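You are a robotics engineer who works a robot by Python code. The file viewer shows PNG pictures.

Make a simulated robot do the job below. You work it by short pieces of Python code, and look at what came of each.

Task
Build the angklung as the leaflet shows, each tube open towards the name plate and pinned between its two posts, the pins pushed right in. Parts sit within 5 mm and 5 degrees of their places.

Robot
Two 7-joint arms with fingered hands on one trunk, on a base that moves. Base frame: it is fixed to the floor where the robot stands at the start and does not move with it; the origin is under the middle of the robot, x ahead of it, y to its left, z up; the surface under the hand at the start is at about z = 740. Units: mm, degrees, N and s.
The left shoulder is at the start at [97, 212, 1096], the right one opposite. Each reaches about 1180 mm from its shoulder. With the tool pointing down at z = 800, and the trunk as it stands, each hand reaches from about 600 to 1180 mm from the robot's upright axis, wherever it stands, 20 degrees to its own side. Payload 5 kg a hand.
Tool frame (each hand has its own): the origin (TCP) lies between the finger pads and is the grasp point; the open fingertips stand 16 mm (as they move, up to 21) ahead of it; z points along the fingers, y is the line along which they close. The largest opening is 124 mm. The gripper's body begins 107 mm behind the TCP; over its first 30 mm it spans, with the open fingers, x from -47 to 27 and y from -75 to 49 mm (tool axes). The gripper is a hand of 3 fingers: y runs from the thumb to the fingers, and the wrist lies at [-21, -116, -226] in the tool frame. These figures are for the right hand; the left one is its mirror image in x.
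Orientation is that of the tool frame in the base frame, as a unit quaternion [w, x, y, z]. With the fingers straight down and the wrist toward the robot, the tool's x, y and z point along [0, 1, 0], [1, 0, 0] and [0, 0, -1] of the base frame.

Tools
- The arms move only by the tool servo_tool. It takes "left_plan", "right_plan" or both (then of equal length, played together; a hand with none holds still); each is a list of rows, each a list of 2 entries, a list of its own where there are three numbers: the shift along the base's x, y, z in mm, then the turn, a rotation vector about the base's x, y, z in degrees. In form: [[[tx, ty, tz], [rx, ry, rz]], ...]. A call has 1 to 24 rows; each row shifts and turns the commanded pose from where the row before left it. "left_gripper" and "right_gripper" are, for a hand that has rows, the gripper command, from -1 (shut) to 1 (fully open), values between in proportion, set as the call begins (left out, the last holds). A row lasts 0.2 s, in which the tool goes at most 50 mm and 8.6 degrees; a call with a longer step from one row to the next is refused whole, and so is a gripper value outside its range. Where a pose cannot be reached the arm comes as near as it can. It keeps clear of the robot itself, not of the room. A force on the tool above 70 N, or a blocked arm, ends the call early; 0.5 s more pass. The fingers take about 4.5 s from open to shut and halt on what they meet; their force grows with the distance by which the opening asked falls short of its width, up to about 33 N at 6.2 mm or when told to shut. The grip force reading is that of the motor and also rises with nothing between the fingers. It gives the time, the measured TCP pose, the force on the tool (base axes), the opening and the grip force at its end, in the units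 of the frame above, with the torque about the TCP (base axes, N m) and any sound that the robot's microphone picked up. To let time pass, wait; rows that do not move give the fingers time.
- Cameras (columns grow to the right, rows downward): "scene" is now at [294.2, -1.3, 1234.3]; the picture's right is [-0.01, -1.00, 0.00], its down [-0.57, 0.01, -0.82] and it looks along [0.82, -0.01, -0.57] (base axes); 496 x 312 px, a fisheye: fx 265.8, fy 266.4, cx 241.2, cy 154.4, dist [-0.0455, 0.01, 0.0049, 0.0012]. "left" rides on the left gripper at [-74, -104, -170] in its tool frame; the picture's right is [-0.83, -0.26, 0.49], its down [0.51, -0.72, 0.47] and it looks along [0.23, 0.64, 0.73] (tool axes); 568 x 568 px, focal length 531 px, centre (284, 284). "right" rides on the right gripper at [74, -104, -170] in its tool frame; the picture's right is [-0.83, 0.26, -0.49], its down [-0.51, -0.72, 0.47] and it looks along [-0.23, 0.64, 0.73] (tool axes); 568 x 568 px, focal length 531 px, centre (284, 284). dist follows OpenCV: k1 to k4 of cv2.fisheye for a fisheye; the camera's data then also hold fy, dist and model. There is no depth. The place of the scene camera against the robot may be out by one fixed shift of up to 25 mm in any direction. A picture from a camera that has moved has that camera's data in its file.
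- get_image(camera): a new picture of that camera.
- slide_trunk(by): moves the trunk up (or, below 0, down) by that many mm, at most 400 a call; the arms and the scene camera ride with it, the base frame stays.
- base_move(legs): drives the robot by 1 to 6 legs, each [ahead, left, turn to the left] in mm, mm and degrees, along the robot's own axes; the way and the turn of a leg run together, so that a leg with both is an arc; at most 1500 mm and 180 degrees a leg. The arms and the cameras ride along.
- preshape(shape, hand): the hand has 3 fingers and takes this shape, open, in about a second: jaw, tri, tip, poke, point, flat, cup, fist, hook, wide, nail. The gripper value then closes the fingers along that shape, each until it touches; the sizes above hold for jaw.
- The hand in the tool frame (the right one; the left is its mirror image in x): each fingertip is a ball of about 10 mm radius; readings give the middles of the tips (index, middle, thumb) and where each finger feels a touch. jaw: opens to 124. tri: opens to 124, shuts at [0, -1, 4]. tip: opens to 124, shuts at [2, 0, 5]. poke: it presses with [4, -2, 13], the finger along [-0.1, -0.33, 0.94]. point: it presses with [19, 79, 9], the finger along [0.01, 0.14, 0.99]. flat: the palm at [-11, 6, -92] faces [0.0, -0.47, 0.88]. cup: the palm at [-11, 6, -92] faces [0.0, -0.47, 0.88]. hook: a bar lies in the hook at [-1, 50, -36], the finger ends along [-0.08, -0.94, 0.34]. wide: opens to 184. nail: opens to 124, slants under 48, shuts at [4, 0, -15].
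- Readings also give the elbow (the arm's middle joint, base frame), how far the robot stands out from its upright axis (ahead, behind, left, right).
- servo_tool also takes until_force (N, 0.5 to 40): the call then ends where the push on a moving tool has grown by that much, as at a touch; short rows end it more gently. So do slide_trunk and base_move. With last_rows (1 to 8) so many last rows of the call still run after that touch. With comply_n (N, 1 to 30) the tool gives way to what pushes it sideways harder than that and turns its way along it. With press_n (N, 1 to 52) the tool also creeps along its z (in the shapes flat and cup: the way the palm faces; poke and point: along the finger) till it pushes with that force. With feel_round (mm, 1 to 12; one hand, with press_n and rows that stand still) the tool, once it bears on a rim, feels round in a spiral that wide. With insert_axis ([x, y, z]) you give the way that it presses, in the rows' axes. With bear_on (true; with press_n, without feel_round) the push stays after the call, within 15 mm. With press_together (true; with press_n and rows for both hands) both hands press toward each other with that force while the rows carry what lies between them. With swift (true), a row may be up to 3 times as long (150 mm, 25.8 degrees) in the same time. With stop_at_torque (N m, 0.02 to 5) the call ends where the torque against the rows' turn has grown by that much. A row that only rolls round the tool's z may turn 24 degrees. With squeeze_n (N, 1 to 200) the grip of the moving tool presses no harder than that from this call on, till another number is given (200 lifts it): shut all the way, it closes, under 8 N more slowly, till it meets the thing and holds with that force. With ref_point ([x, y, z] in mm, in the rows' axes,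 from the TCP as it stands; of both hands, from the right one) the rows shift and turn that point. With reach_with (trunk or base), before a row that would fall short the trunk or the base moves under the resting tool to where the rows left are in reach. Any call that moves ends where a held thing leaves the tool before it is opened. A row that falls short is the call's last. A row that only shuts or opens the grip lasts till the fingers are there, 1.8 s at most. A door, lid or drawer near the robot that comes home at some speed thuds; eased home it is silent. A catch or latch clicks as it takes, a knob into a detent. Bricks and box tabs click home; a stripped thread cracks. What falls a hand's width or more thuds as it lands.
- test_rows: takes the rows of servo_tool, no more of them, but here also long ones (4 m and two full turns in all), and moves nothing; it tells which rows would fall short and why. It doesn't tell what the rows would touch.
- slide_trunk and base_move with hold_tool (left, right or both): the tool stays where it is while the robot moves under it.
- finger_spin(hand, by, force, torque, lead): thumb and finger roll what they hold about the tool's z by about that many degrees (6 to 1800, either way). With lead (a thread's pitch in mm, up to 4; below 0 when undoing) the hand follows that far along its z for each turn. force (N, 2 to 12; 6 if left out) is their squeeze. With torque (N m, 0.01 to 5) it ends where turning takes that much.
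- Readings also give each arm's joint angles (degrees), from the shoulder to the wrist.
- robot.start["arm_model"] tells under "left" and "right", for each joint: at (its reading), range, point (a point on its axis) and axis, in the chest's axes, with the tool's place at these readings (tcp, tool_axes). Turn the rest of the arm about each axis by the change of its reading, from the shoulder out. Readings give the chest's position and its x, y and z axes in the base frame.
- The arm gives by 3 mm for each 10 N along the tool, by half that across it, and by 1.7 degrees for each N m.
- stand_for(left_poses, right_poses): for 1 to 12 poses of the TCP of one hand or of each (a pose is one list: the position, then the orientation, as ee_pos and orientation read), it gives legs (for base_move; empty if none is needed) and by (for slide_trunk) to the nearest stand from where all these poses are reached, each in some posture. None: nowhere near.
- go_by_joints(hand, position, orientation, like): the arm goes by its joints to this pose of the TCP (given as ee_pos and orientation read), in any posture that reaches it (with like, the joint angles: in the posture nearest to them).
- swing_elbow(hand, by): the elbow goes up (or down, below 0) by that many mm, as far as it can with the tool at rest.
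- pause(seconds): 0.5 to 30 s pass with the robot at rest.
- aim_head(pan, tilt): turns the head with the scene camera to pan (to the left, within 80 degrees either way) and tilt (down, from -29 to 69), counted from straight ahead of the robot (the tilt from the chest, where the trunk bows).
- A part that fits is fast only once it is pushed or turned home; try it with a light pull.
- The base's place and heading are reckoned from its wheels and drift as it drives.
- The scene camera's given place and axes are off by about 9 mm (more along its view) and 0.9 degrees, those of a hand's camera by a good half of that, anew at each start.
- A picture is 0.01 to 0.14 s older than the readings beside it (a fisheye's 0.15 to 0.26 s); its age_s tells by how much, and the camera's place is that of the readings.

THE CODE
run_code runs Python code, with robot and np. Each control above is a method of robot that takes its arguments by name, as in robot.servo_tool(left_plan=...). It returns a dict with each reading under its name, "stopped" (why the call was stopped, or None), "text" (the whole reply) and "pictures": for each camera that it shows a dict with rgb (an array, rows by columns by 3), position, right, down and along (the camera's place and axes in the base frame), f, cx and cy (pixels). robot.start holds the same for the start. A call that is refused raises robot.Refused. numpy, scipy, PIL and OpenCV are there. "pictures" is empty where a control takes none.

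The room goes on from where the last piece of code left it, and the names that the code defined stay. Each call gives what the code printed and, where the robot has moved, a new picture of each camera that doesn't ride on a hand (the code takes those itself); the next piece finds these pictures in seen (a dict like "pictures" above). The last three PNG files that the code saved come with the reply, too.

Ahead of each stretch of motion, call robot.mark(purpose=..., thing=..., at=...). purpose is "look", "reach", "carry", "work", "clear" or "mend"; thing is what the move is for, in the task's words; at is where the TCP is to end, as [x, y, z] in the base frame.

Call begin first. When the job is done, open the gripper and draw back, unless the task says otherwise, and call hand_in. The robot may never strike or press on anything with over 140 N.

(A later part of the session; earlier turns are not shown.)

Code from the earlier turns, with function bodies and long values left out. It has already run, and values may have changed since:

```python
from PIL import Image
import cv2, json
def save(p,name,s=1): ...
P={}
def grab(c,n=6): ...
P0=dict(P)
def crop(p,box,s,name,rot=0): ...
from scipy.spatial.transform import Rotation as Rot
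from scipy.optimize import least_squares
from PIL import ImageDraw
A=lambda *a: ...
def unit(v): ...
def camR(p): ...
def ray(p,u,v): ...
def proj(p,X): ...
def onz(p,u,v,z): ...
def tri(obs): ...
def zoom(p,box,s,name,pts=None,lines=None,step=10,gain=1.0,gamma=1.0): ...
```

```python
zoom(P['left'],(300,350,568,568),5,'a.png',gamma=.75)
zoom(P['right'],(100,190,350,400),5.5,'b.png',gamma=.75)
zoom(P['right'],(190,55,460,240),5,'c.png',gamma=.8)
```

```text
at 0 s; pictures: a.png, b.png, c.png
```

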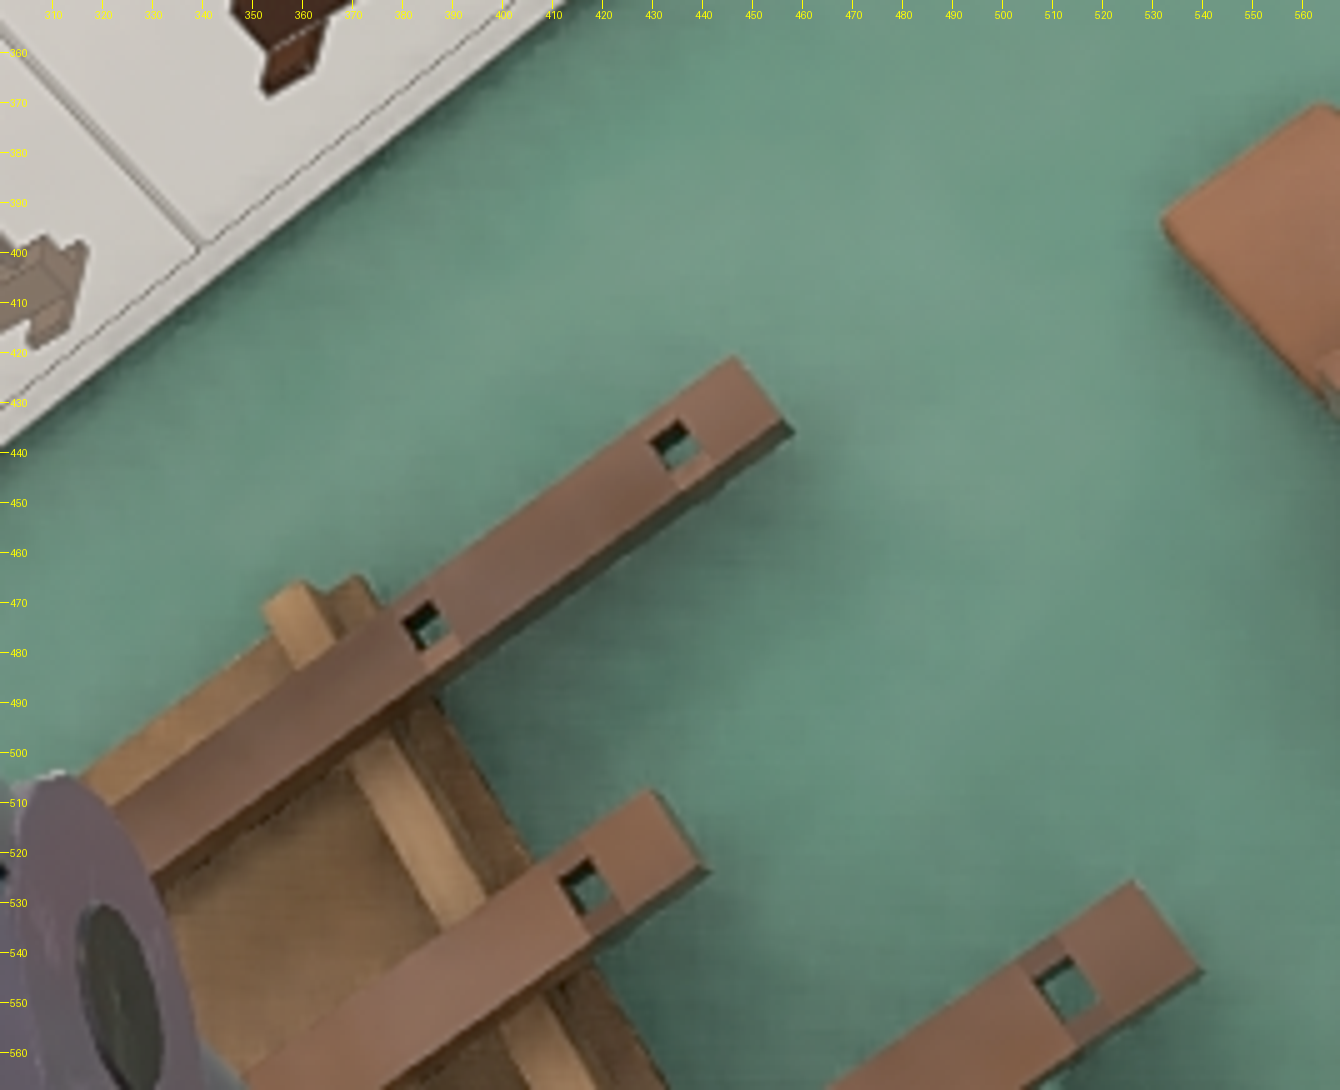

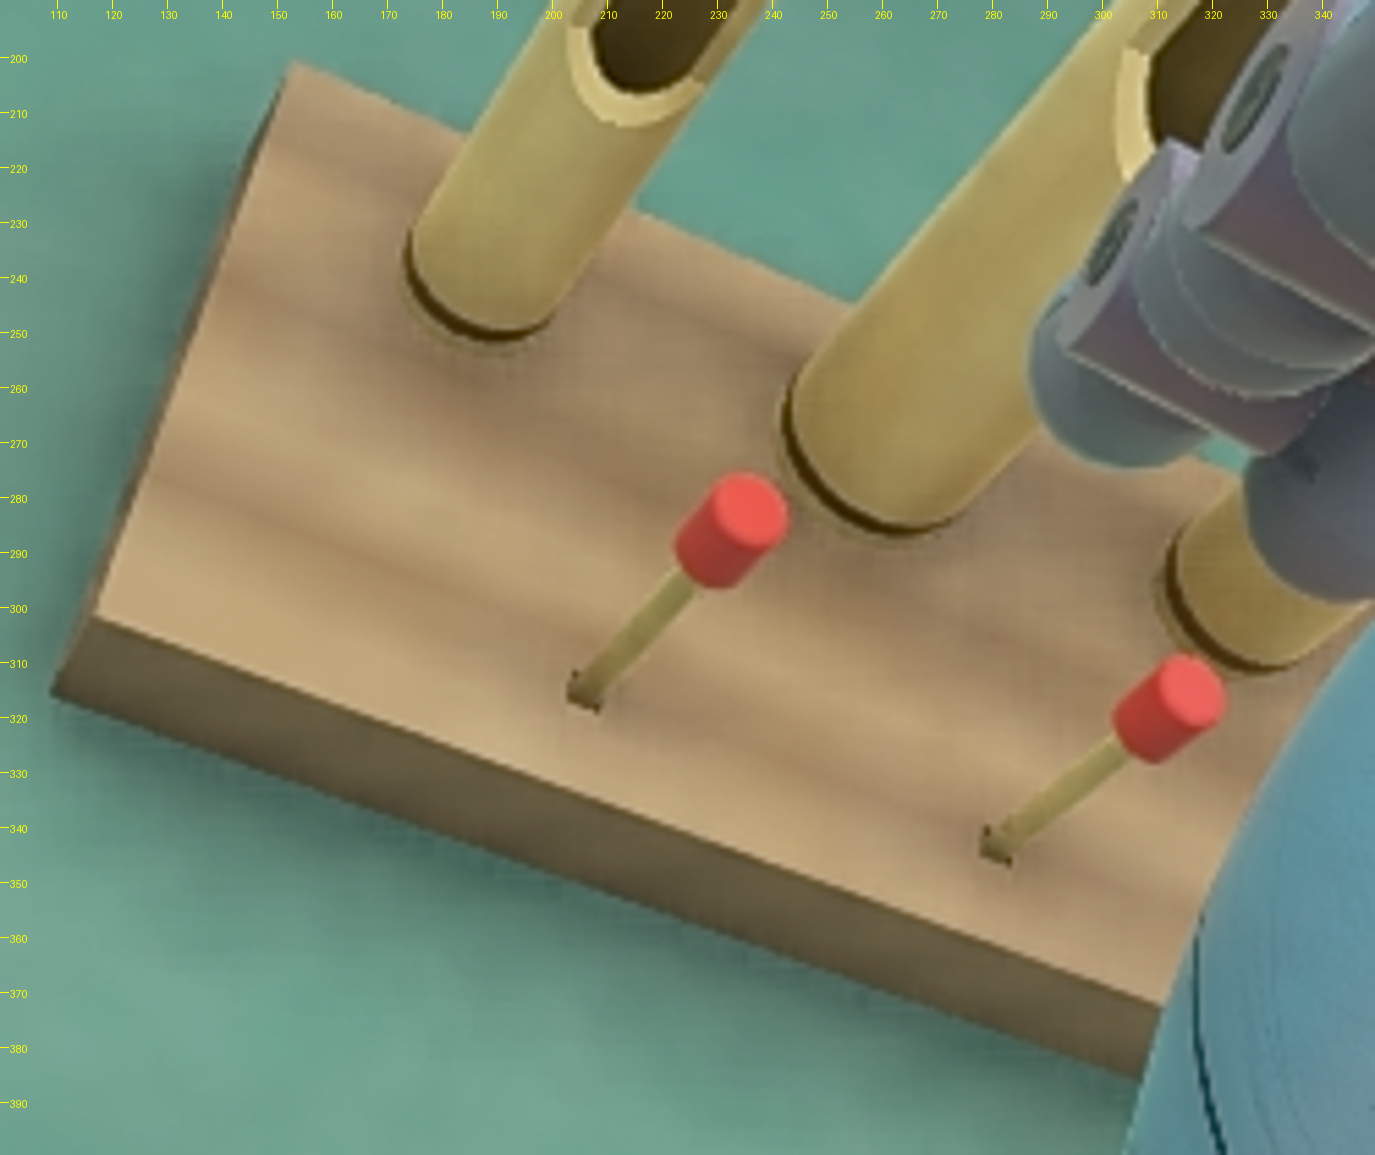

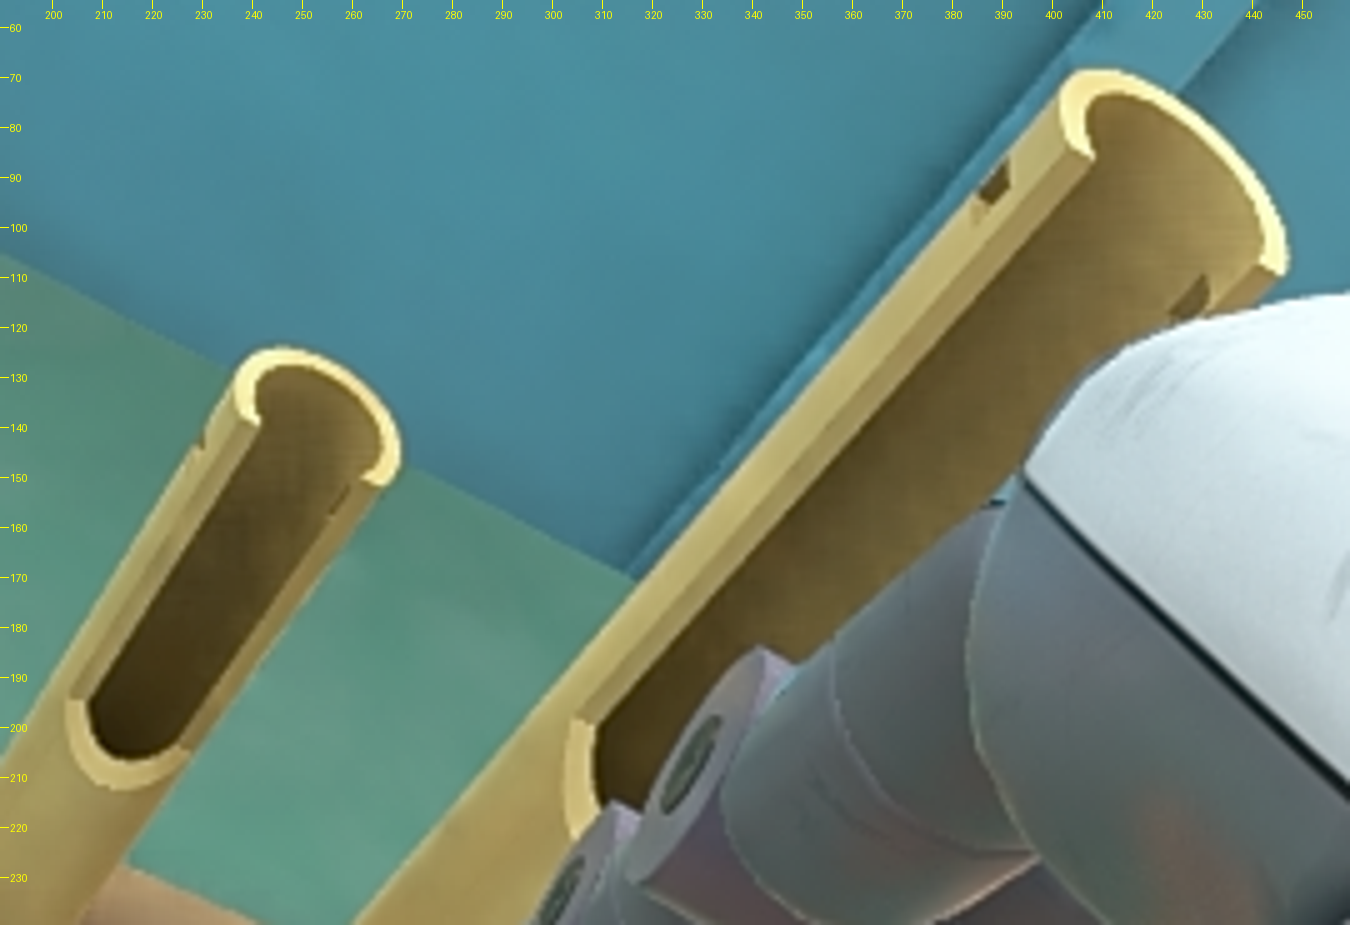

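```python
S,L,Rr=P0['scene'],P0['left'],P0['right']
pairsL={'A_h1':((144.4,232.4),(435,438.6)),'A_h2':((123.1,233.5),(385,474.8)),'B_h1':((120.5,250.8),(416.8,527)),'C_h1':((141.7,268.8),(512.6,547)),
'foot_bl':((183.8,238.0),(531.5,393)),'foot_br':((198.6,236.4),(563,369.7))}
pairsR={'st_fl_top':((340.3,202.2),(116.5,301.3)),'st_fl_bot':((338,210.3),(108.5,315.8)),'st_bl_top':((321.7,171.6),(152.8,200.3)),'pin1_hole':((364,191.7),(206,315.3)),'pin2_hole':((386.8,186.7),(280.7,343)),
'pin1_head':((370.3,173.8),(232.6,286)),'pin2_head':((393.4,169.5),(312.1,318.4)),'long_lcorner':((382.5,87.8),(407.5,86)),'long_rcorner':((393.8,89),(444.5,108.5)),'long_lhole':((379.5,92),(387.7,92.5))}
for k,(a,b) in pairsL.items(): print(k,*tri([(S,*a),(L,*b)]))
for k,(a,b) in pairsR.items(): print(k,*tri([(S,*a),(Rr,*b)]))
for z in (740,):
  for uv in [(187.3,292.6),(204,291.2),(290,278),(305.5,274.5)]: print('foot',onz(S,*uv,z))
  for uv in [(12,306),(463,238),(68,167),(375,135)]: print('table',onz(S,*uv,z))
  for uv in [(95,215),(246,199)]: print('leaf',onz(S,*uv,z))
for z in (790,800):
  for uv in [(192.6,250.6),(209,249.2),(225.2,247.1),(241.5,245),(257.7,242.6),(273.6,240),(288.9,237.3),(179.6,242.8),(180.8,261.8),(303.5,244.3),(297.4,227)]: print('sock',onz(S,*uv,z))
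for uv in [(46.5,235),(152.5,232.3),(57,250.5),(128.7,250.8),(35.7,266),(150.7,269.2),(43,279.6),(143,285.4)]: print('post',onz(S,*uv,780))
```

```text
A_h1 [682.34 229.47 732.4 ] [array([ 1.8, -1.1]), array([-2.2,  5.3])]
A_h2 [674.12 289.12 729.26] [array([ 1.4, -0.7]), array([-2.,  4.])]
B_h1 [619.45 279.57 730.35] [array([ 1.6, -0.7]), array([-2.2,  4.6])]
C_h1 [574.64 210.8  734.85] [array([ 2., -1.]), array([-2.5,  6.1])]
foot_bl [686.55 130.76 714.62] [array([ 1.9, -1.5]), array([-2.2,  6.1])]
foot_br [693.64  94.81 713.89] [array([ 1.8, -1.4]), array([-2. ,  5.8])]
st_fl_top [ 760.64 -260.24  764.03] [array([-2.3, -3.5]), array([-0.3, 12.3])]
st_fl_bot [ 760.17 -260.97  733.76] [array([-2.3, -3.5]), array([-0.2, 12.2])]
st_bl_top [ 879.44 -236.88  773.56] [array([-1.6, -3.3]), array([-1.2, 10.6])]
pin1_hole [ 788.41 -339.38  772.37] [array([-2.5, -3.7]), array([-0.2, 13.3])]
pin2_hole [ 800.58 -421.02  775.67] [array([-2.8, -3.8]), array([ 0.4, 14.2])]
pin1_head [ 785.43 -337.76  837.86] [array([-2.4, -3.7]), array([-0.6, 13.6])]
pin2_head [ 796.36 -417.78  841.45] [array([-2.7, -3.8]), array([ 0. , 14.3])]
long_lcorner [ 828.56 -339.86 1055.2 ] [array([-0.5, -2.1]), array([-3.5,  8.1])]
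long_rcorner [ 814.88 -363.57 1062.18] [array([-0.7, -2.9]), array([-5.3, 11.2])]
long_lhole [ 828.19 -333.21 1044.1 ] [array([-0.6, -2.2]), array([-3.4,  8.4])]
foot [520.16 104.11 740.  ]
foot [525.61  70.49 740.  ]
foot [ 553.89 -105.1   740.  ]
foot [ 559.45 -139.29  740.  ]
table [388.6  534.08 740.  ]
table [ 576.47 -639.92  740.  ]
table [927.6  615.35 740.  ]
table [1131.38 -555.16  740.  ]
leaf [716.26 393.48 740.  ]
leaf [795.   -19.34 740.  ]
sock [593.95  92.96 790.  ]
sock [598.77  59.96 790.  ]
sock [604.66  27.54 790.  ]
sock [609.95  -5.3  790.  ]
sock [615.43 -38.39 790.  ]
sock [620.91 -71.59 790.  ]
sock [ 626.26 -104.51  790.  ]
sock [612.34 122.5  790.  ]
sock [565.24 113.66 790.  ]
sock [ 605.62 -132.76  790.  ]
sock [ 653.36 -127.04  790.  ]
sock [587.21  90.84 800.  ]
sock [591.91  58.58 800.  ]
sock [597.67  26.89 800.  ]
sock [602.84  -5.21 800.  ]
sock [608.2  -37.55 800.  ]
sock [613.56 -70.01 800.  ]
sock [ 618.78 -102.18  800.  ]
sock [605.18 119.71 800.  ]
sock [559.14 111.07 800.  ]
sock [ 598.61 -129.8   800.  ]
sock [ 645.28 -124.21  800.  ]
post [595.09 485.65 780.  ]
post [644.03 191.9  780.  ]
post [556.42 426.76 780.  ]
post [587.6  235.59 780.  ]
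post [499.65 471.04 780.  ]
post [547.68 175.94 780.  ]
post [470.96 430.49 780.  ]
post [508.15 184.6  780.  ]
at 0 s; pictures: none, as the robot has not moved
```

```python
def qR(q): return Rot.from_quat([q[1],q[2],q[3],q[0]]).as_matrix()
def Rq(R): q=Rot.from_matrix(R).as_quat(); return [float(q[3]),float(q[0]),float(q[1]),float(q[2])]
st=robot.start
r=robot.get_image(camera='left'); print(r.keys()); print(r['text'])
print(st['left_orientation'],st['left_ee_pos'],st['left_fingertips'])
def tips(st,h): return np.array(st[h+'_fingertips'])@qR(st[h+'_orientation']).T+np.array(st[h+'_ee_pos'])
def sph(p,C,r=10,n=24):
    d=unit(C-p['position']); a=unit(np.cross(d,[0.1,0.2,1])); b=np.cross(d,a)
    return [C+r*(np.cos(t)*a+np.sin(t)*b) for t in np.linspace(0,2*np.pi,n,endpoint=False)]
def montage(names,out,horizontal=True):
    ims=[Image.open(n) for n in names]
    if horizontal:
        M=Image.new('RGB',(sum(i.width for i in ims),max(i.height for i in ims))); x=0
        for i in ims: M.paste(i,(x,0)); x+=i.width
    else:
        M=Image.new('RGB',(max(i.width for i in ims),sum(i.height for i in ims))); x=0
        for i in ims: M.paste(i,(0,x)); x+=i.height
    M.save(out)
import os
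os.makedirs('/tmp/w',exist_ok=True)
zoom(L,(165,200,285,310),6,'/tmp/w/1.png',pts=sum([sph(L,c) for c in tips(st,'left')],[]),gamma=.7)
zoom(Rr,(275,200,395,310),6,'/tmp/w/2.png',pts=sum([sph(Rr,c) for c in tips(st,'right')],[]),gamma=.7)
montage(['/tmp/w/1.png','/tmp/w/2.png'],'a.png')
zoom(S,(30,70,140,190),7,'/tmp/w/1.png',pts=sum([sph(S,c) for c in tips(st,'left')],[]),gamma=.7)
zoom(S,(385,85,495,205),7,'/tmp/w/2.png',pts=sum([sph(S,c) for c in tips(st,'right')],[]),gamma=.7)
montage(['/tmp/w/1.png','/tmp/w/2.png'],'b.png')
for h in ('left','right'):
    p=P0[h]; R=qR(st[h+'_orientation']); print(R.T@(p['position']-st[h+'_ee_pos']), (R.T@camR(p)).T.round(4).tolist())
print(os.cpu_count(), cv2.__version__)
```

```text
dict_keys(['stopped', 'text', 'taken', 'pictures'])
taken
[0.0, 0.707, 0.707, 0.0] [606.0, 225.3, 1078.6] [[-9.0, 71.6, 3.8], [16.5, 71.4, 4.7], [-0.2, -72.0, 2.3]]
[ -73.2 -103.2 -171.1] [[-0.8306, -0.2614, 0.4918], [0.5066, -0.7214, 0.4721], [0.2314, 0.6412, 0.7316]]
[  74.3 -102.8 -171.4] [[-0.8296, 0.2608, -0.4937], [-0.507, -0.7224, 0.4703], [-0.234, 0.6405, 0.7315]]
2 4.12.0
at 0 s; pictures: 1.png, 2.png, b.png
```

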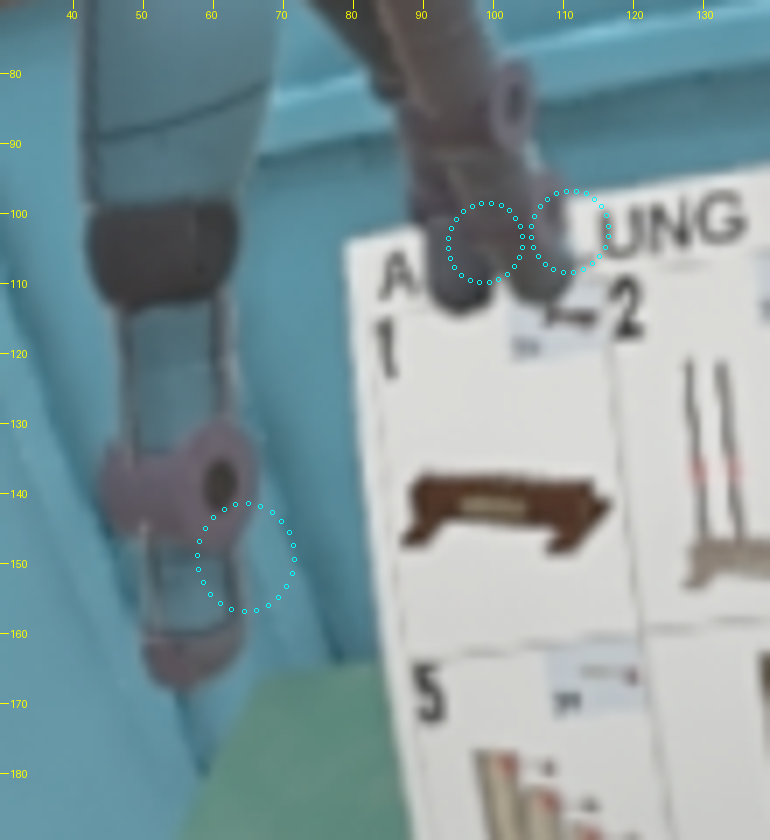

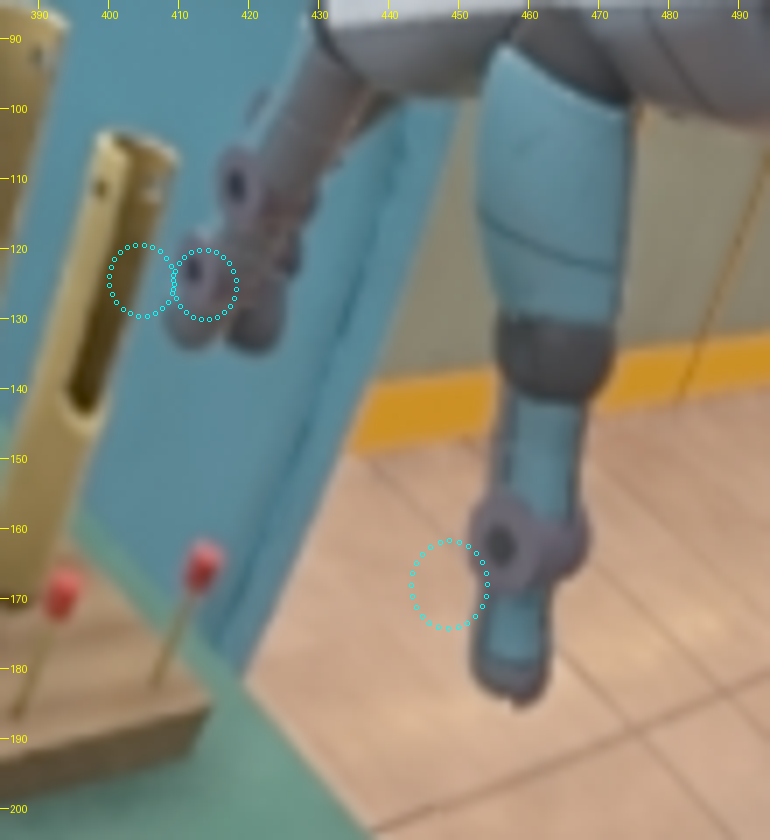

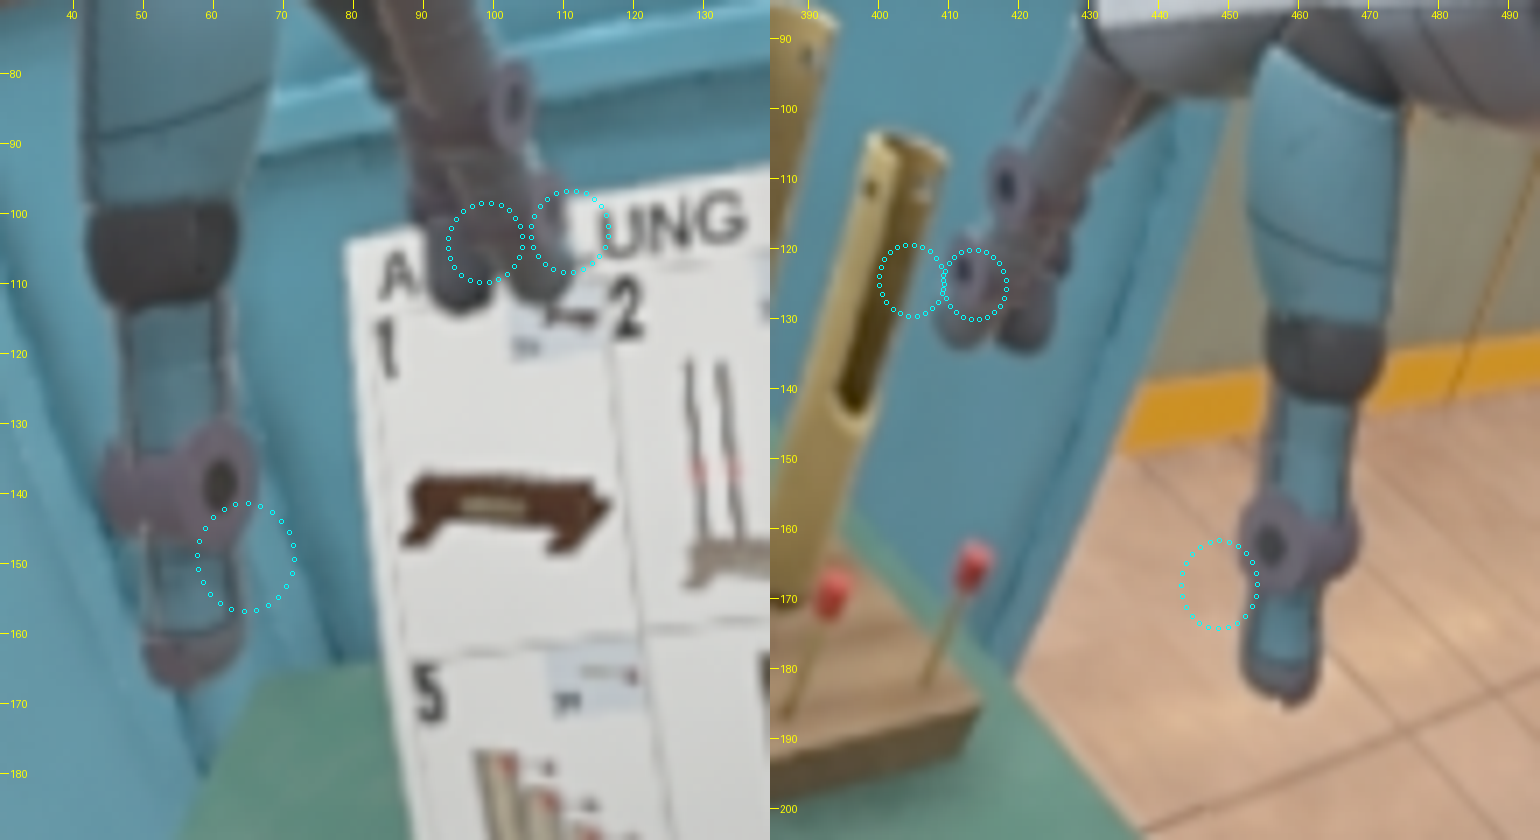

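View /workdir/runs/start0/a.png

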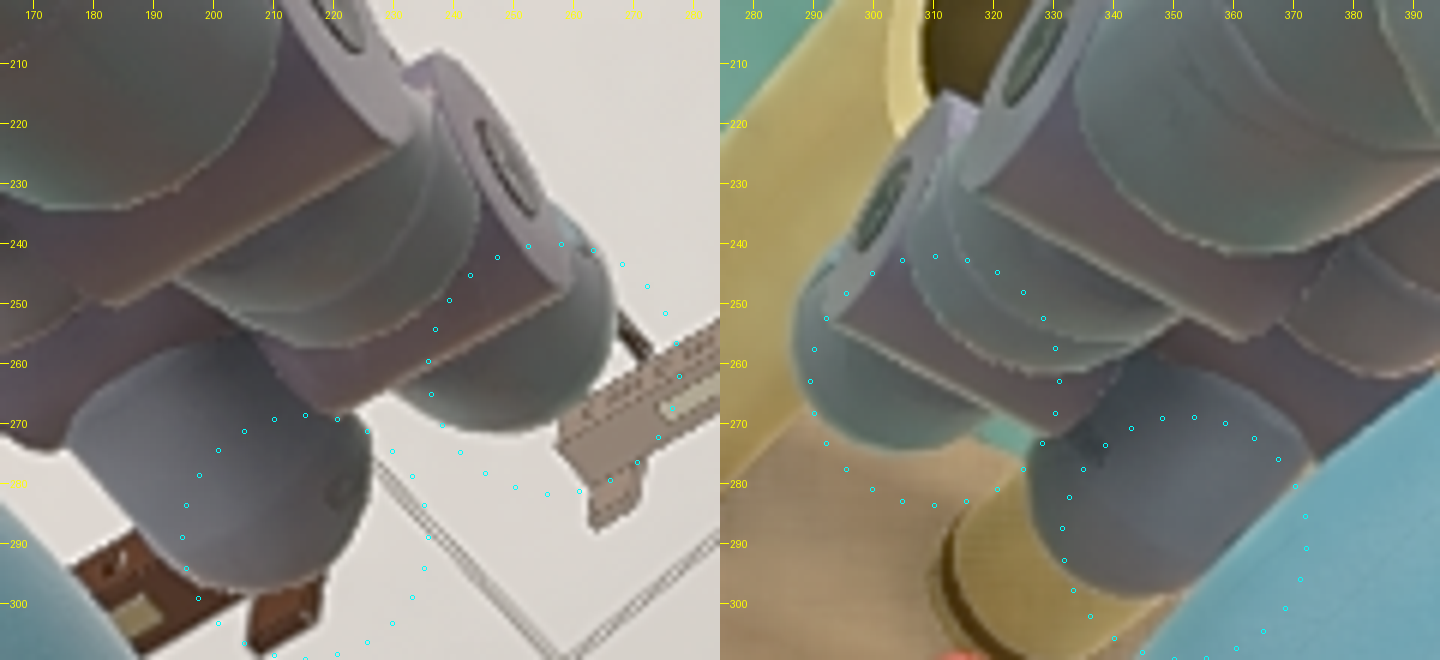

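```python
PICS={}   # id -> (camera name, picture)
OBS=[]    # (pic id, point name, u, v, sigma)
KNOWN=[]  # (pic id, xyz, u, v, sigma)
for c in P0: PICS[c[0].upper()+'0']=(c,P0[c])
for k,(a,b) in pairsL.items(): OBS+= [('S0',k,*a,.5),('L0',k,*b,.7)]
for k,(a,b) in pairsR.items(): OBS+= [('S0',k,*a,.6),('R0',k,*b,.8)]
tl,tr=tips(st,'left'),tips(st,'right')
KNOWN=[('L0',tl[0],248,252.5,4),('L0',tl[1],206.5,279,4),('R0',tr[0],305.5,255.5,4),('R0',tr[1],345.5,279.5,4),
('S0',tl[0],106,108,1.2),('S0',tl[1],95.3,109.5,1.2),('S0',tl[2],56.8,160.5,1.8),('S0',tr[0],412.3,129.8,1.2),('S0',tr[1],420.8,130.5,1.2),('S0',tr[2],457.3,179,1.8)]
CAL={c:np.zeros(6) for c in ('scene','left','right')}
def fix(c,p,cal=None):
    k=CAL[c] if cal is None else cal
    R=camR(p); R2=R@Rot.from_rotvec(np.radians(k[3:])).as_matrix()
    q=dict(p); q['position']=p['position']+R@k[:3]; q['right'],q['down'],q['along']=R2.T
    return q
def pic(i): return fix(*PICS[i])
def ba(verbose=True):
    global PTS
    names=sorted({o[1] for o in OBS if sum(1 for q in OBS if q[1]==o[1])>1})
    X0=[tri([(pic(o[0]),o[2],o[3]) for o in OBS if o[1]==n])[0] for n in names]
    cams=['scene','left','right']; idx={n:i for i,n in enumerate(names)}
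    sig=np.array([14,14,14,.7,.7,.7]+[2.5,2.5,4,.4,.4,.4]*2)
    by={}
    for o in OBS:
        if o[1] in idx: by.setdefault(o[0],[]).append(o)
    def f(x):
        cal={c:x[6*i:6*i+6] for i,c in enumerate(cams)}; X=x[18:].reshape(-1,3)
        pp={i:fix(c,p,cal[c]) for i,(c,p) in PICS.items()}
        r=[x[:18]/sig]
        for i,os_ in by.items():
            r.append(((proj(pp[i],X[[idx[o[1]] for o in os_]])-np.array([o[2:4] for o in os_]))/np.array([[o[4]] for o in os_])).ravel())
        for i,Y,u,v,s in KNOWN: r.append((proj(pp[i],Y)-[u,v])/s)
        return np.concatenate(r)
    s=least_squares(f,np.concatenate([CAL[c] for c in cams]+X0),loss='soft_l1',f_scale=2)
    for i,c in enumerate(cams): CAL[c]=s.x[6*i:6*i+6]
    PTS={n:s.x[18+3*i:21+3*i] for i,n in enumerate(names)}
    sd=np.sqrt(np.diag(np.linalg.pinv(s.jac.T@s.jac)))
    print('rms',np.sqrt(np.mean(s.fun**2)))
    for i,c in enumerate(cams): print(c,CAL[c],sd[6*i:6*i+6])
    if verbose:
        for i,n in enumerate(names): print(n,PTS[n],sd[18+3*i:21+3*i])
ba()
S=pic('S0')
```

```text
rms 0.44793793437008994
scene [  6.6  -14.76  17.88  -0.33  -1.    -0.08] [4.8  2.86 1.71 0.38 0.43 0.17]
left [ 2.44  2.61  2.93 -0.23  0.26 -0.05] [1.85 1.84 3.6  0.33 0.36 0.31]
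right [ 1.34  1.9  -2.04 -0.36  0.21  0.16] [1.76 1.82 3.29 0.32 0.35 0.33]
A_h1 [666.28 217.59 772.91] [4.88 3.16 8.01]
A_h2 [657.56 272.05 771.52] [4.86 4.04 8.32]
B_h1 [608.33 263.6  771.21] [4.15 3.82 8.11]
C_h1 [568.47 200.74 772.94] [3.67 2.88 7.85]
foot_bl [671.31 127.06 754.9 ] [5.1  2.17 8.34]
foot_br [677.91  94.17 753.85] [5.25 1.91 8.39]
long_lcorner [ 882.41 -356.7  1035.12] [8.22 3.58 4.06]
long_lhole [ 878.05 -347.75 1024.44] [7.84 3.34 4.11]
long_rcorner [ 876.93 -387.3  1040.64] [9.03 4.42 4.34]
pin1_head [ 803.77 -340.2   827.05] [5.85 3.27 6.15]
pin1_hole [ 804.14 -340.5   763.39] [6.25 3.61 7.33]
pin2_head [ 819.87 -425.33  825.95] [6.94 4.85 7.15]
pin2_hole [ 820.76 -425.93  762.26] [7.26 5.18 8.38]
st_bl_top [ 901.16 -236.65  760.04] [8.06 2.75 7.89]
st_fl_bot [ 769.99 -259.66  731.1 ] [5.64 2.77 7.32]
st_fl_top [ 770.93 -259.11  760.7 ] [5.45 2.64 6.74]
at 0 s; pictures: none, as the robot has not moved
```

```python
for z in (740,):
  for uv in [(187.3,292.6),(204,291.2),(290,278),(305.5,274.5)]: print('foot',onz(S,*uv,z))
  for uv in [(12,306),(463,238),(68,167),(375,135)]: print('table',onz(S,*uv,z))
  for uv in [(95,215),(246,199)]: print('leaf',onz(S,*uv,z))
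for z in (790,):
  for uv in [(192.6,250.6),(209,249.2),(225.2,247.1),(241.5,245),(257.7,242.6),(273.6,240),(288.9,237.3),(179.6,242.8),(180.8,261.8),(303.5,244.3),(297.4,227)]: print('sock',onz(S,*uv,z))
for uv in [(46.5,235),(152.5,232.3),(57,250.5),(128.7,250.8),(35.7,266),(150.7,269.2),(43,279.6),(143,285.4)]: print('post',onz(S,*uv,770))
AM=robot.start['arm_model']
def fk(h,q,full=False):
    m=AM[h]; R=np.eye(3); t=np.zeros(3); pts=[]; axs=[]
    for i in range(7):
        a=unit(m['axis'][i]); p=np.array(m['point'][i]); pts.append(R@p+t); axs.append(R@a)
        Ri=cv2.Rodrigues(a*np.radians(q[i]-m['at'][i]))[0]
        t=t+R@(p-Ri@p); R=R@Ri
    out=(R@np.array(m['tcp'])+t,R@np.array(m['tool_axes']).T)
    return out+(np.array(pts),np.array(axs)) if full else out
def chest(st): return np.array(st['chest position']),np.array(st['chest axes']).T
def ik(h,pos,R,q0=None,st_=None,n=1,shift=(0,0,0),margin=1):
    st_=st_ or st; cp,cR=chest(st_); cp=cp+shift
    pc=cR.T@(np.array(pos)-cp); Rc=cR.T@R
    lo,hi=np.array(AM[h]['range']).T; lo=lo+margin; hi=hi-margin
    q0=np.clip(st_[h+'_joint angles'] if q0 is None else q0,lo+.01,hi-.01)
    rng=np.random.default_rng(0); out=[]
    for k in range(n):
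        qs=q0 if k==0 else rng.uniform(lo,hi)
        def f(q):
            p,Rm=fk(h,q); return np.concatenate([p-pc,200*cv2.Rodrigues(Rm@Rc.T)[0].ravel(),0.01*(q-qs)])
        def J(q):
            p,Rm,pts,axs=fk(h,q,True); return np.vstack([np.cross(axs,p-pts).T*np.pi/180,200*axs.T*np.pi/180,0.01*np.eye(7)])
        s=least_squares(f,qs,J,bounds=(lo,hi),max_nfev=60)
        e=np.linalg.norm(s.fun[:6]); pts=fk(h,s.x,True)[2]@cR.T+cp
        out.append((round(e,1),s.x.round(0),pts[3].round(0),pts[5].round(0)))
    return out
cp,cR=chest(st)
for h in ('left','right'):
    p,R=fk(h,st[h+'_joint angles']); print(cR@p+cp)
D0=np.array([[0,1,0],[1,0,0],[0,0,-1.]]).T
def Rx(a): return Rot.from_euler('x',a,degrees=True).as_matrix()
def Ry(a): return Rot.from_euler('y',a,degrees=True).as_matrix()
def Rz(a): return Rot.from_euler('z',a,degrees=True).as_matrix()
def ori(roll=0,pitch=0,yaw=9.5): return Rz(yaw)@Rx(roll)@Ry(pitch)@D0
for name,h,pos,R in [('A',"left",(650,320,765),ori()),('C',"left",(550,310,765),ori()),('D',"left",(505,300,765),ori()),('C30',"left",(550,310,765),ori(30)),('D-30',"left",(505,300,765),ori(-30)),
 ('place2','left',(620,30,920),ori(-90)),('place2-60','left',(620,30,920),ori(-60)),('place1','left',(610,90,920),ori(-90)),
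 ('rD','right',(505,300,765),ori()),('rD20','right',(505,300,765),ori(20)),('rB','right',(600,320,765),ori(0,0,189.5)),('rplace3','right',(630,-35,900),ori(90)),('rplace4','right',(640,-100,900),ori(90)),
 ('tube','right',(890,-370,1020),ori()),('tubeplace','right',(615,60,1050),ori(20)),('tubeplace0','right',(615,60,1050),ori(0)),('pin','right',(804,-340,827),ori(-30)),('pin3','right',(836,-510,827),ori(-30)),('pinplace','right',(620,20,1050),ori(60)),('pinplace3','right',(660,-200,950),ori(60))]:
    o=ik(h,pos,R,n=6); print(name,o[0],'|best',min(o,key=lambda x:x[0]) if o[0][0]>2 else '')
```

```text
foot [539.41 105.39 740.  ]
foot [545.22  71.71 740.  ]
foot [ 575.31 -103.52  740.  ]
foot [ 581.2 -137.5  740. ]
table [401.77 539.74 740.  ]
table [ 603.05 -631.16  740.  ]
table [943.24 627.22 740.  ]
table [1146.64 -536.56  740.  ]
leaf [732.98 399.81 740.  ]
leaf [814.24 -14.23 740.  ]
sock [613.63  94.8  790.  ]
sock [618.73  61.75 790.  ]
sock [624.9   29.34 790.  ]
sock [630.46  -3.44 790.  ]
sock [636.2  -36.42 790.  ]
sock [641.94 -69.47 790.  ]
sock [ 647.53 -102.19  790.  ]
sock [631.73 124.72 790.  ]
sock [584.76 115.2  790.  ]
sock [ 627.26 -130.64  790.  ]
sock [ 674.63 -124.16  790.  ]
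post [617.5  503.24 770.  ]
post [670.29 199.51 770.  ]
post [578.33 441.55 770.  ]
post [612.21 243.83 770.  ]
post [519.42 487.12 770.  ]
post [571.96 181.82 770.  ]
post [490.34 444.59 770.  ]
post [531.4  190.23 770.  ]
[ 605.6   225.95 1079.4 ]
[ 612.47 -332.41 1035.92]
A (np.float64(0.0), array([ 71.,  68., -43., 129.,  40., -79.,  63.]), array([234., 647., 947.]), array([532., 322., 990.])) |best 
C (np.float64(0.0), array([ 72.,  79., -52., 142.,  38., -76.,  75.]), array([ 183.,  677., 1017.]), array([432., 312., 990.])) |best 
D (np.float64(28.4), array([ 94.,  83., -75., 143.,  45., -73.,  76.]), array([ 182.,  682., 1054.]), array([427., 318., 995.])) |best (np.float64(28.4), array([ 94.,  83., -75., 143.,  45., -73.,  76.]), array([ 182.,  682., 1054.]), array([427., 318., 995.]))
C30 (np.float64(0.0), array([  86.,   61.,  -68.,  141.,   24., -114.,   62.]), array([305., 615., 941.]), array([451., 198., 971.])) |best 
D-30 (np.float64(0.0), array([ 87.,  98., -80., 142.,  34., -30.,  93.]), array([  73.,  691., 1122.]), array([369., 410., 950.])) |best 
place2 (np.float64(0.0), array([ 36.,  22.,  -8., 135.,  53., -41.,  70.]), array([135., 385., 650.]), array([469., 233., 899.])) |best 
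place2-60 (np.float64(0.0), array([ 58.,  41., -24., 140.,  40., -63.,  90.]), array([265., 518., 767.]), array([ 472.,  214., 1014.])) |best 
place1 (np.float64(0.0), array([ 32.,  26.,  -1., 135.,  65., -41.,  64.]), array([105., 422., 664.]), array([459., 293., 899.])) |best 
rD (np.float64(0.0), array([  97.,   -3.,  -84.,  113., -153.,  111.,  -91.]), array([ 517., -150.,  874.]), array([394., 260., 990.])) |best 
rD20 (np.float64(0.0), array([  92.,    6.,  -81.,  121., -157.,   94.,  -84.]), array([ 500., -227.,  836.]), array([407., 185., 970.])) |best 
rB (np.float64(0.0), array([106., -17., -73.,  56., -84., 114.,  69.]), array([520., -38., 953.]), array([711., 360., 990.])) |best 
rplace3 (np.float64(0.0), array([  47.,   39.,  -19.,  122.,  -84.,   34., -136.]), array([ 203., -506.,  733.]), array([ 553., -276.,  879.])) |best 
rplace4 (np.float64(0.0), array([  44.,   41.,  -11.,  119.,  -74.,   40., -144.]), array([ 182., -517.,  736.]), array([ 563., -341.,  879.])) |best 
tube (np.float64(0.0), array([ 105.,   46.,  -37.,   85., -121.,   89., -167.]), array([ 433., -539., 1000.]), array([ 779., -410., 1245.])) |best 
tubeplace (np.float64(0.1), array([ 109.,   28.,  -48.,  127., -118.,  101., -102.]), array([ 519., -413.,  994.]), array([ 517.,  -55., 1254.])) |best 
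tubeplace0 (np.float64(0.0), array([ 118.,   22.,  -57.,  123., -120.,  114., -106.]), array([ 550., -363., 1057.]), array([ 504.,   20., 1275.])) |best 
pin (np.float64(0.0), array([  90.,   52.,  -52.,  111., -151.,   89., -156.]), array([ 368., -569.,  929.]), array([ 674., -266., 1033.])) |best 
pin3 (np.float64(0.0), array([  86.,   61.,  -44.,   99., -144.,   74., -169.]), array([ 310., -616.,  951.]), array([ 706., -436., 1033.])) |best 
pinplace (np.float64(0.0), array([  83.,   42.,  -31.,  131., -111.,   64.,  -99.]), array([ 390., -516.,  870.]), array([ 540., -202., 1144.])) |best 
pinplace3 (np.float64(0.0), array([  55.,   53.,   -5.,  119.,  -85.,   60., -137.]), array([ 228., -591.,  834.]), array([ 580., -422., 1044.])) |best
at 0 s; pictures: none, as the robot has not moved
```

```python
from scipy.interpolate import PchipInterpolator, CubicSpline
from scipy.spatial.transform import Slerp
STATES={}
def pose(h): return np.array(st[h+'_ee_pos'],float),qR(st[h+'_orientation'])
CMD={h:pose(h) for h in ('left','right')}
def rv(R): return np.degrees(Rot.from_matrix(R).as_rotvec())
def RV(v): return Rot.from_rotvec(np.radians(v)).as_matrix()
def path(start,wps,vmax=42,wmax=7.5,n=None,blend=0.25,ease=True):
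    W=[start]+[(np.array(p,float),R) for p,R in wps]
    seg=[max(np.linalg.norm(b[0]-a[0])/vmax,np.linalg.norm(rv(b[1]@a[1].T))/wmax,1e-3) for a,b in zip(W[:-1],W[1:])]
    s=np.concatenate([[0],np.cumsum(seg)]); T=s[-1]
    ps=np.array([w[0] for w in W]); sl=Slerp(s,Rot.from_matrix([w[1] for w in W]))
    lin=lambda t:(np.array([np.interp(t,s,ps[:,k]) for k in range(3)]),sl(np.clip(t,0,T)).as_matrix())
    def mix(a,b,u): return (a[0]*(1-u)+b[0]*u,RV(rv(b[1]@a[1].T)*u)@a[1])
    def at(t):
        for i in range(1,len(W)-1):
            d=blend*min(seg[i-1],seg[i])
            if abs(t-s[i])<d:
                u=(t-s[i]+d)/(2*d); return mix(mix(lin(s[i]-d),W[i],u),mix(W[i],lin(s[i]+d),u),u)
        return lin(t)
    def prof(n):
        v=np.ones(n)
        if ease:
            for k,w in enumerate((.35,.7)):
                if n>2*k+2: v[k]=v[-1-k]=w
        return v
    if n is None:
        n=1
        while prof(n).sum()<T-1e-6: n+=1
    v=prof(n); return [at(t) for t in np.cumsum(v)/v.sum()*T]
def torows(start,ps):
    rows=[]; a=start
    for b in ps: rows.append([(b[0]-a[0]).round(3).tolist(),rv(b[1]@a[1].T).round(3).tolist()]); a=b
    return rows
def gval(w): return float(np.clip(-1+2*w/124,-1,1))
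def show(hs):
    print('t',st['clock'],'stopped',st['stopped'],'chest',st['chest position'],'base',st['robot x, y, heading'])
    for h in hs:
        p,R=pose(h)
        print(h,p,'dpos',p-CMD[h][0],'drot',rv(R@CMD[h][1].T),'F',st[h+'_wrist_force'],'M',st[h+'_moment'],'w',st[h+'_grip_width'],'gf',st[h+'_gripper_force'])
        print('  tips',st[h+'_fingertips'],'q',st[h+'_joint angles'],'elb',st[h+'_elbow'])
    for k in st:
        if k not in robot.start: print('  ',k,st[k])
def upd(r):
    global st
    st=r; return r
def go(left=None,right=None,lw=None,rw=None,n=None,hold=0,vmax=42,wmax=7.5,blend=.4,ease=True,quiet=False,**kw):
    W={h:w for h,w in (('left',left),('right',right)) if w is not None}
    W={h:(w if len(w) else [CMD[h]]) for h,w in W.items()}
    if n is None: n=max(len(path(CMD[h],w,vmax,wmax,None,blend,ease)) for h,w in W.items())
    PS={h:path(CMD[h],w,vmax,wmax,n,blend,ease) for h,w in W.items()}
    PS={h:p+[p[-1]]*hold for h,p in PS.items()}
    N=n+hold; k=-(-N//24); m=-(-N//k)
    for i in range(0,N,m):
        a={h+'_plan':torows(CMD[h],p[i:i+m]) for h,p in PS.items()}
        if lw is not None: a['left_gripper']=gval(lw)
        if rw is not None: a['right_gripper']=gval(rw)
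        r=upd(robot.servo_tool(**a,**kw))
        for h in PS: CMD[h]=PS[h][i:i+m][-1]
        if r['stopped']: break
    if not quiet or r['stopped']: show(W)
    if r['stopped'] or 'press_n' in kw or 'comply_n' in kw:
        for h in PS: CMD[h]=pose(h)
    return r
def snap(c,name,n=4):
    p=grab(c,n); PICS[name]=(c,p); STATES[name]={k:v for k,v in st.items() if k!='pictures'}; return pic(name)
for k in PICS: STATES[k]={k:v for k,v in st.items() if k!='pictures'}
robot.mark(purpose='reach',thing='long post',at=[552,322,880])
r=go(left=[((552,322,880),ori(0,0,9.7))],lw=32,n=16)
print(r['text']); print(r['pictures'].keys())
p=snap('left','L1'); snap('scene','S1'); zoom(p,(0,0,568,568),2.4,'a.png',step=20,gamma=.8)
```

```text
t 3.7 stopped None chest [80.1, 0.5, 1108.0] base [-3.9, -0.4, -0.1]
left [552.7 322.7 879.6] dpos [ 0.7  0.7 -0.4] drot [-0.25  0.06  0.12] F [-0.3, -0.2, 0.4] M [-0.01, 0.01, 0.02] w 32.3 gf 0.1
  tips [[-8.1, 26.5, 4.9], [16.4, 25.6, 4.8], [1.0, -26.7, 3.3]] q [85.4, 82.9, -46.4, 143.7, 55.8, -82.1, 69.5] elb [177.2, 684.1, 1059.6]
   left joints allow a turn about the tool's z of [240.0, 0.0]
clock: 3.7
left_ee_pos: [552.7, 322.7, 879.6]
left_orientation: [0.001, 0.644, 0.765, -0.002]
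left_wrist_force: [-0.3, -0.2, 0.4]
left_moment: [-0.01, 0.01, 0.02]
left_grip_width: 32.3
left_gripper_force: 0.1
left_shape: jaw
left_fingertips: [[-8.1, 26.5, 4.9], [16.4, 25.6, 4.8], [1.0, -26.7, 3.3]]
left_joint angles: [85.4, 82.9, -46.4, 143.7, 55.8, -82.1, 69.5]
left_elbow: [177.2, 684.1, 1059.6]
right_ee_pos: [613.5, -334.5, 1033.8]
right_orientation: [0.0, 0.707, 0.707, 0.0]
right_wrist_force: [-0.4, -0.7, 0.0]
right_moment: [-0.02, 0.02, -0.03]
right_grip_width: 123.3
right_gripper_force: 0.1
right_shape: jaw
right_fingertips: [[9.1, 71.5, 4.6], [-16.1, 71.9, 5.0], [0.0, -72.4, 1.4]]
right_joint angles: [90.3, 66.6, -23.0, 129.9, -109.8, 101.1, -133.8]
right_elbow: [280.9, -645.5, 1005.7]
left joints allow a turn about the tool's z of: [240.0, 0.0]
trunk travel left (down, up): [-285.0, 279.0]
robot x, y, heading: [-3.9, -0.4, -0.1]
stands out: [709.0, 296.0, 766.0, 740.0]
chest position: [80.1, 0.5, 1108.0]
chest axes: [[0.8122, 0.0, -0.5834], [0.0, 1.0, 0.0], [0.5834, 0.0, 0.8122]]
head pan, tilt: [-0.6, 35.0]
dict_keys([])
at 4 s; pictures: scene, a.png
```

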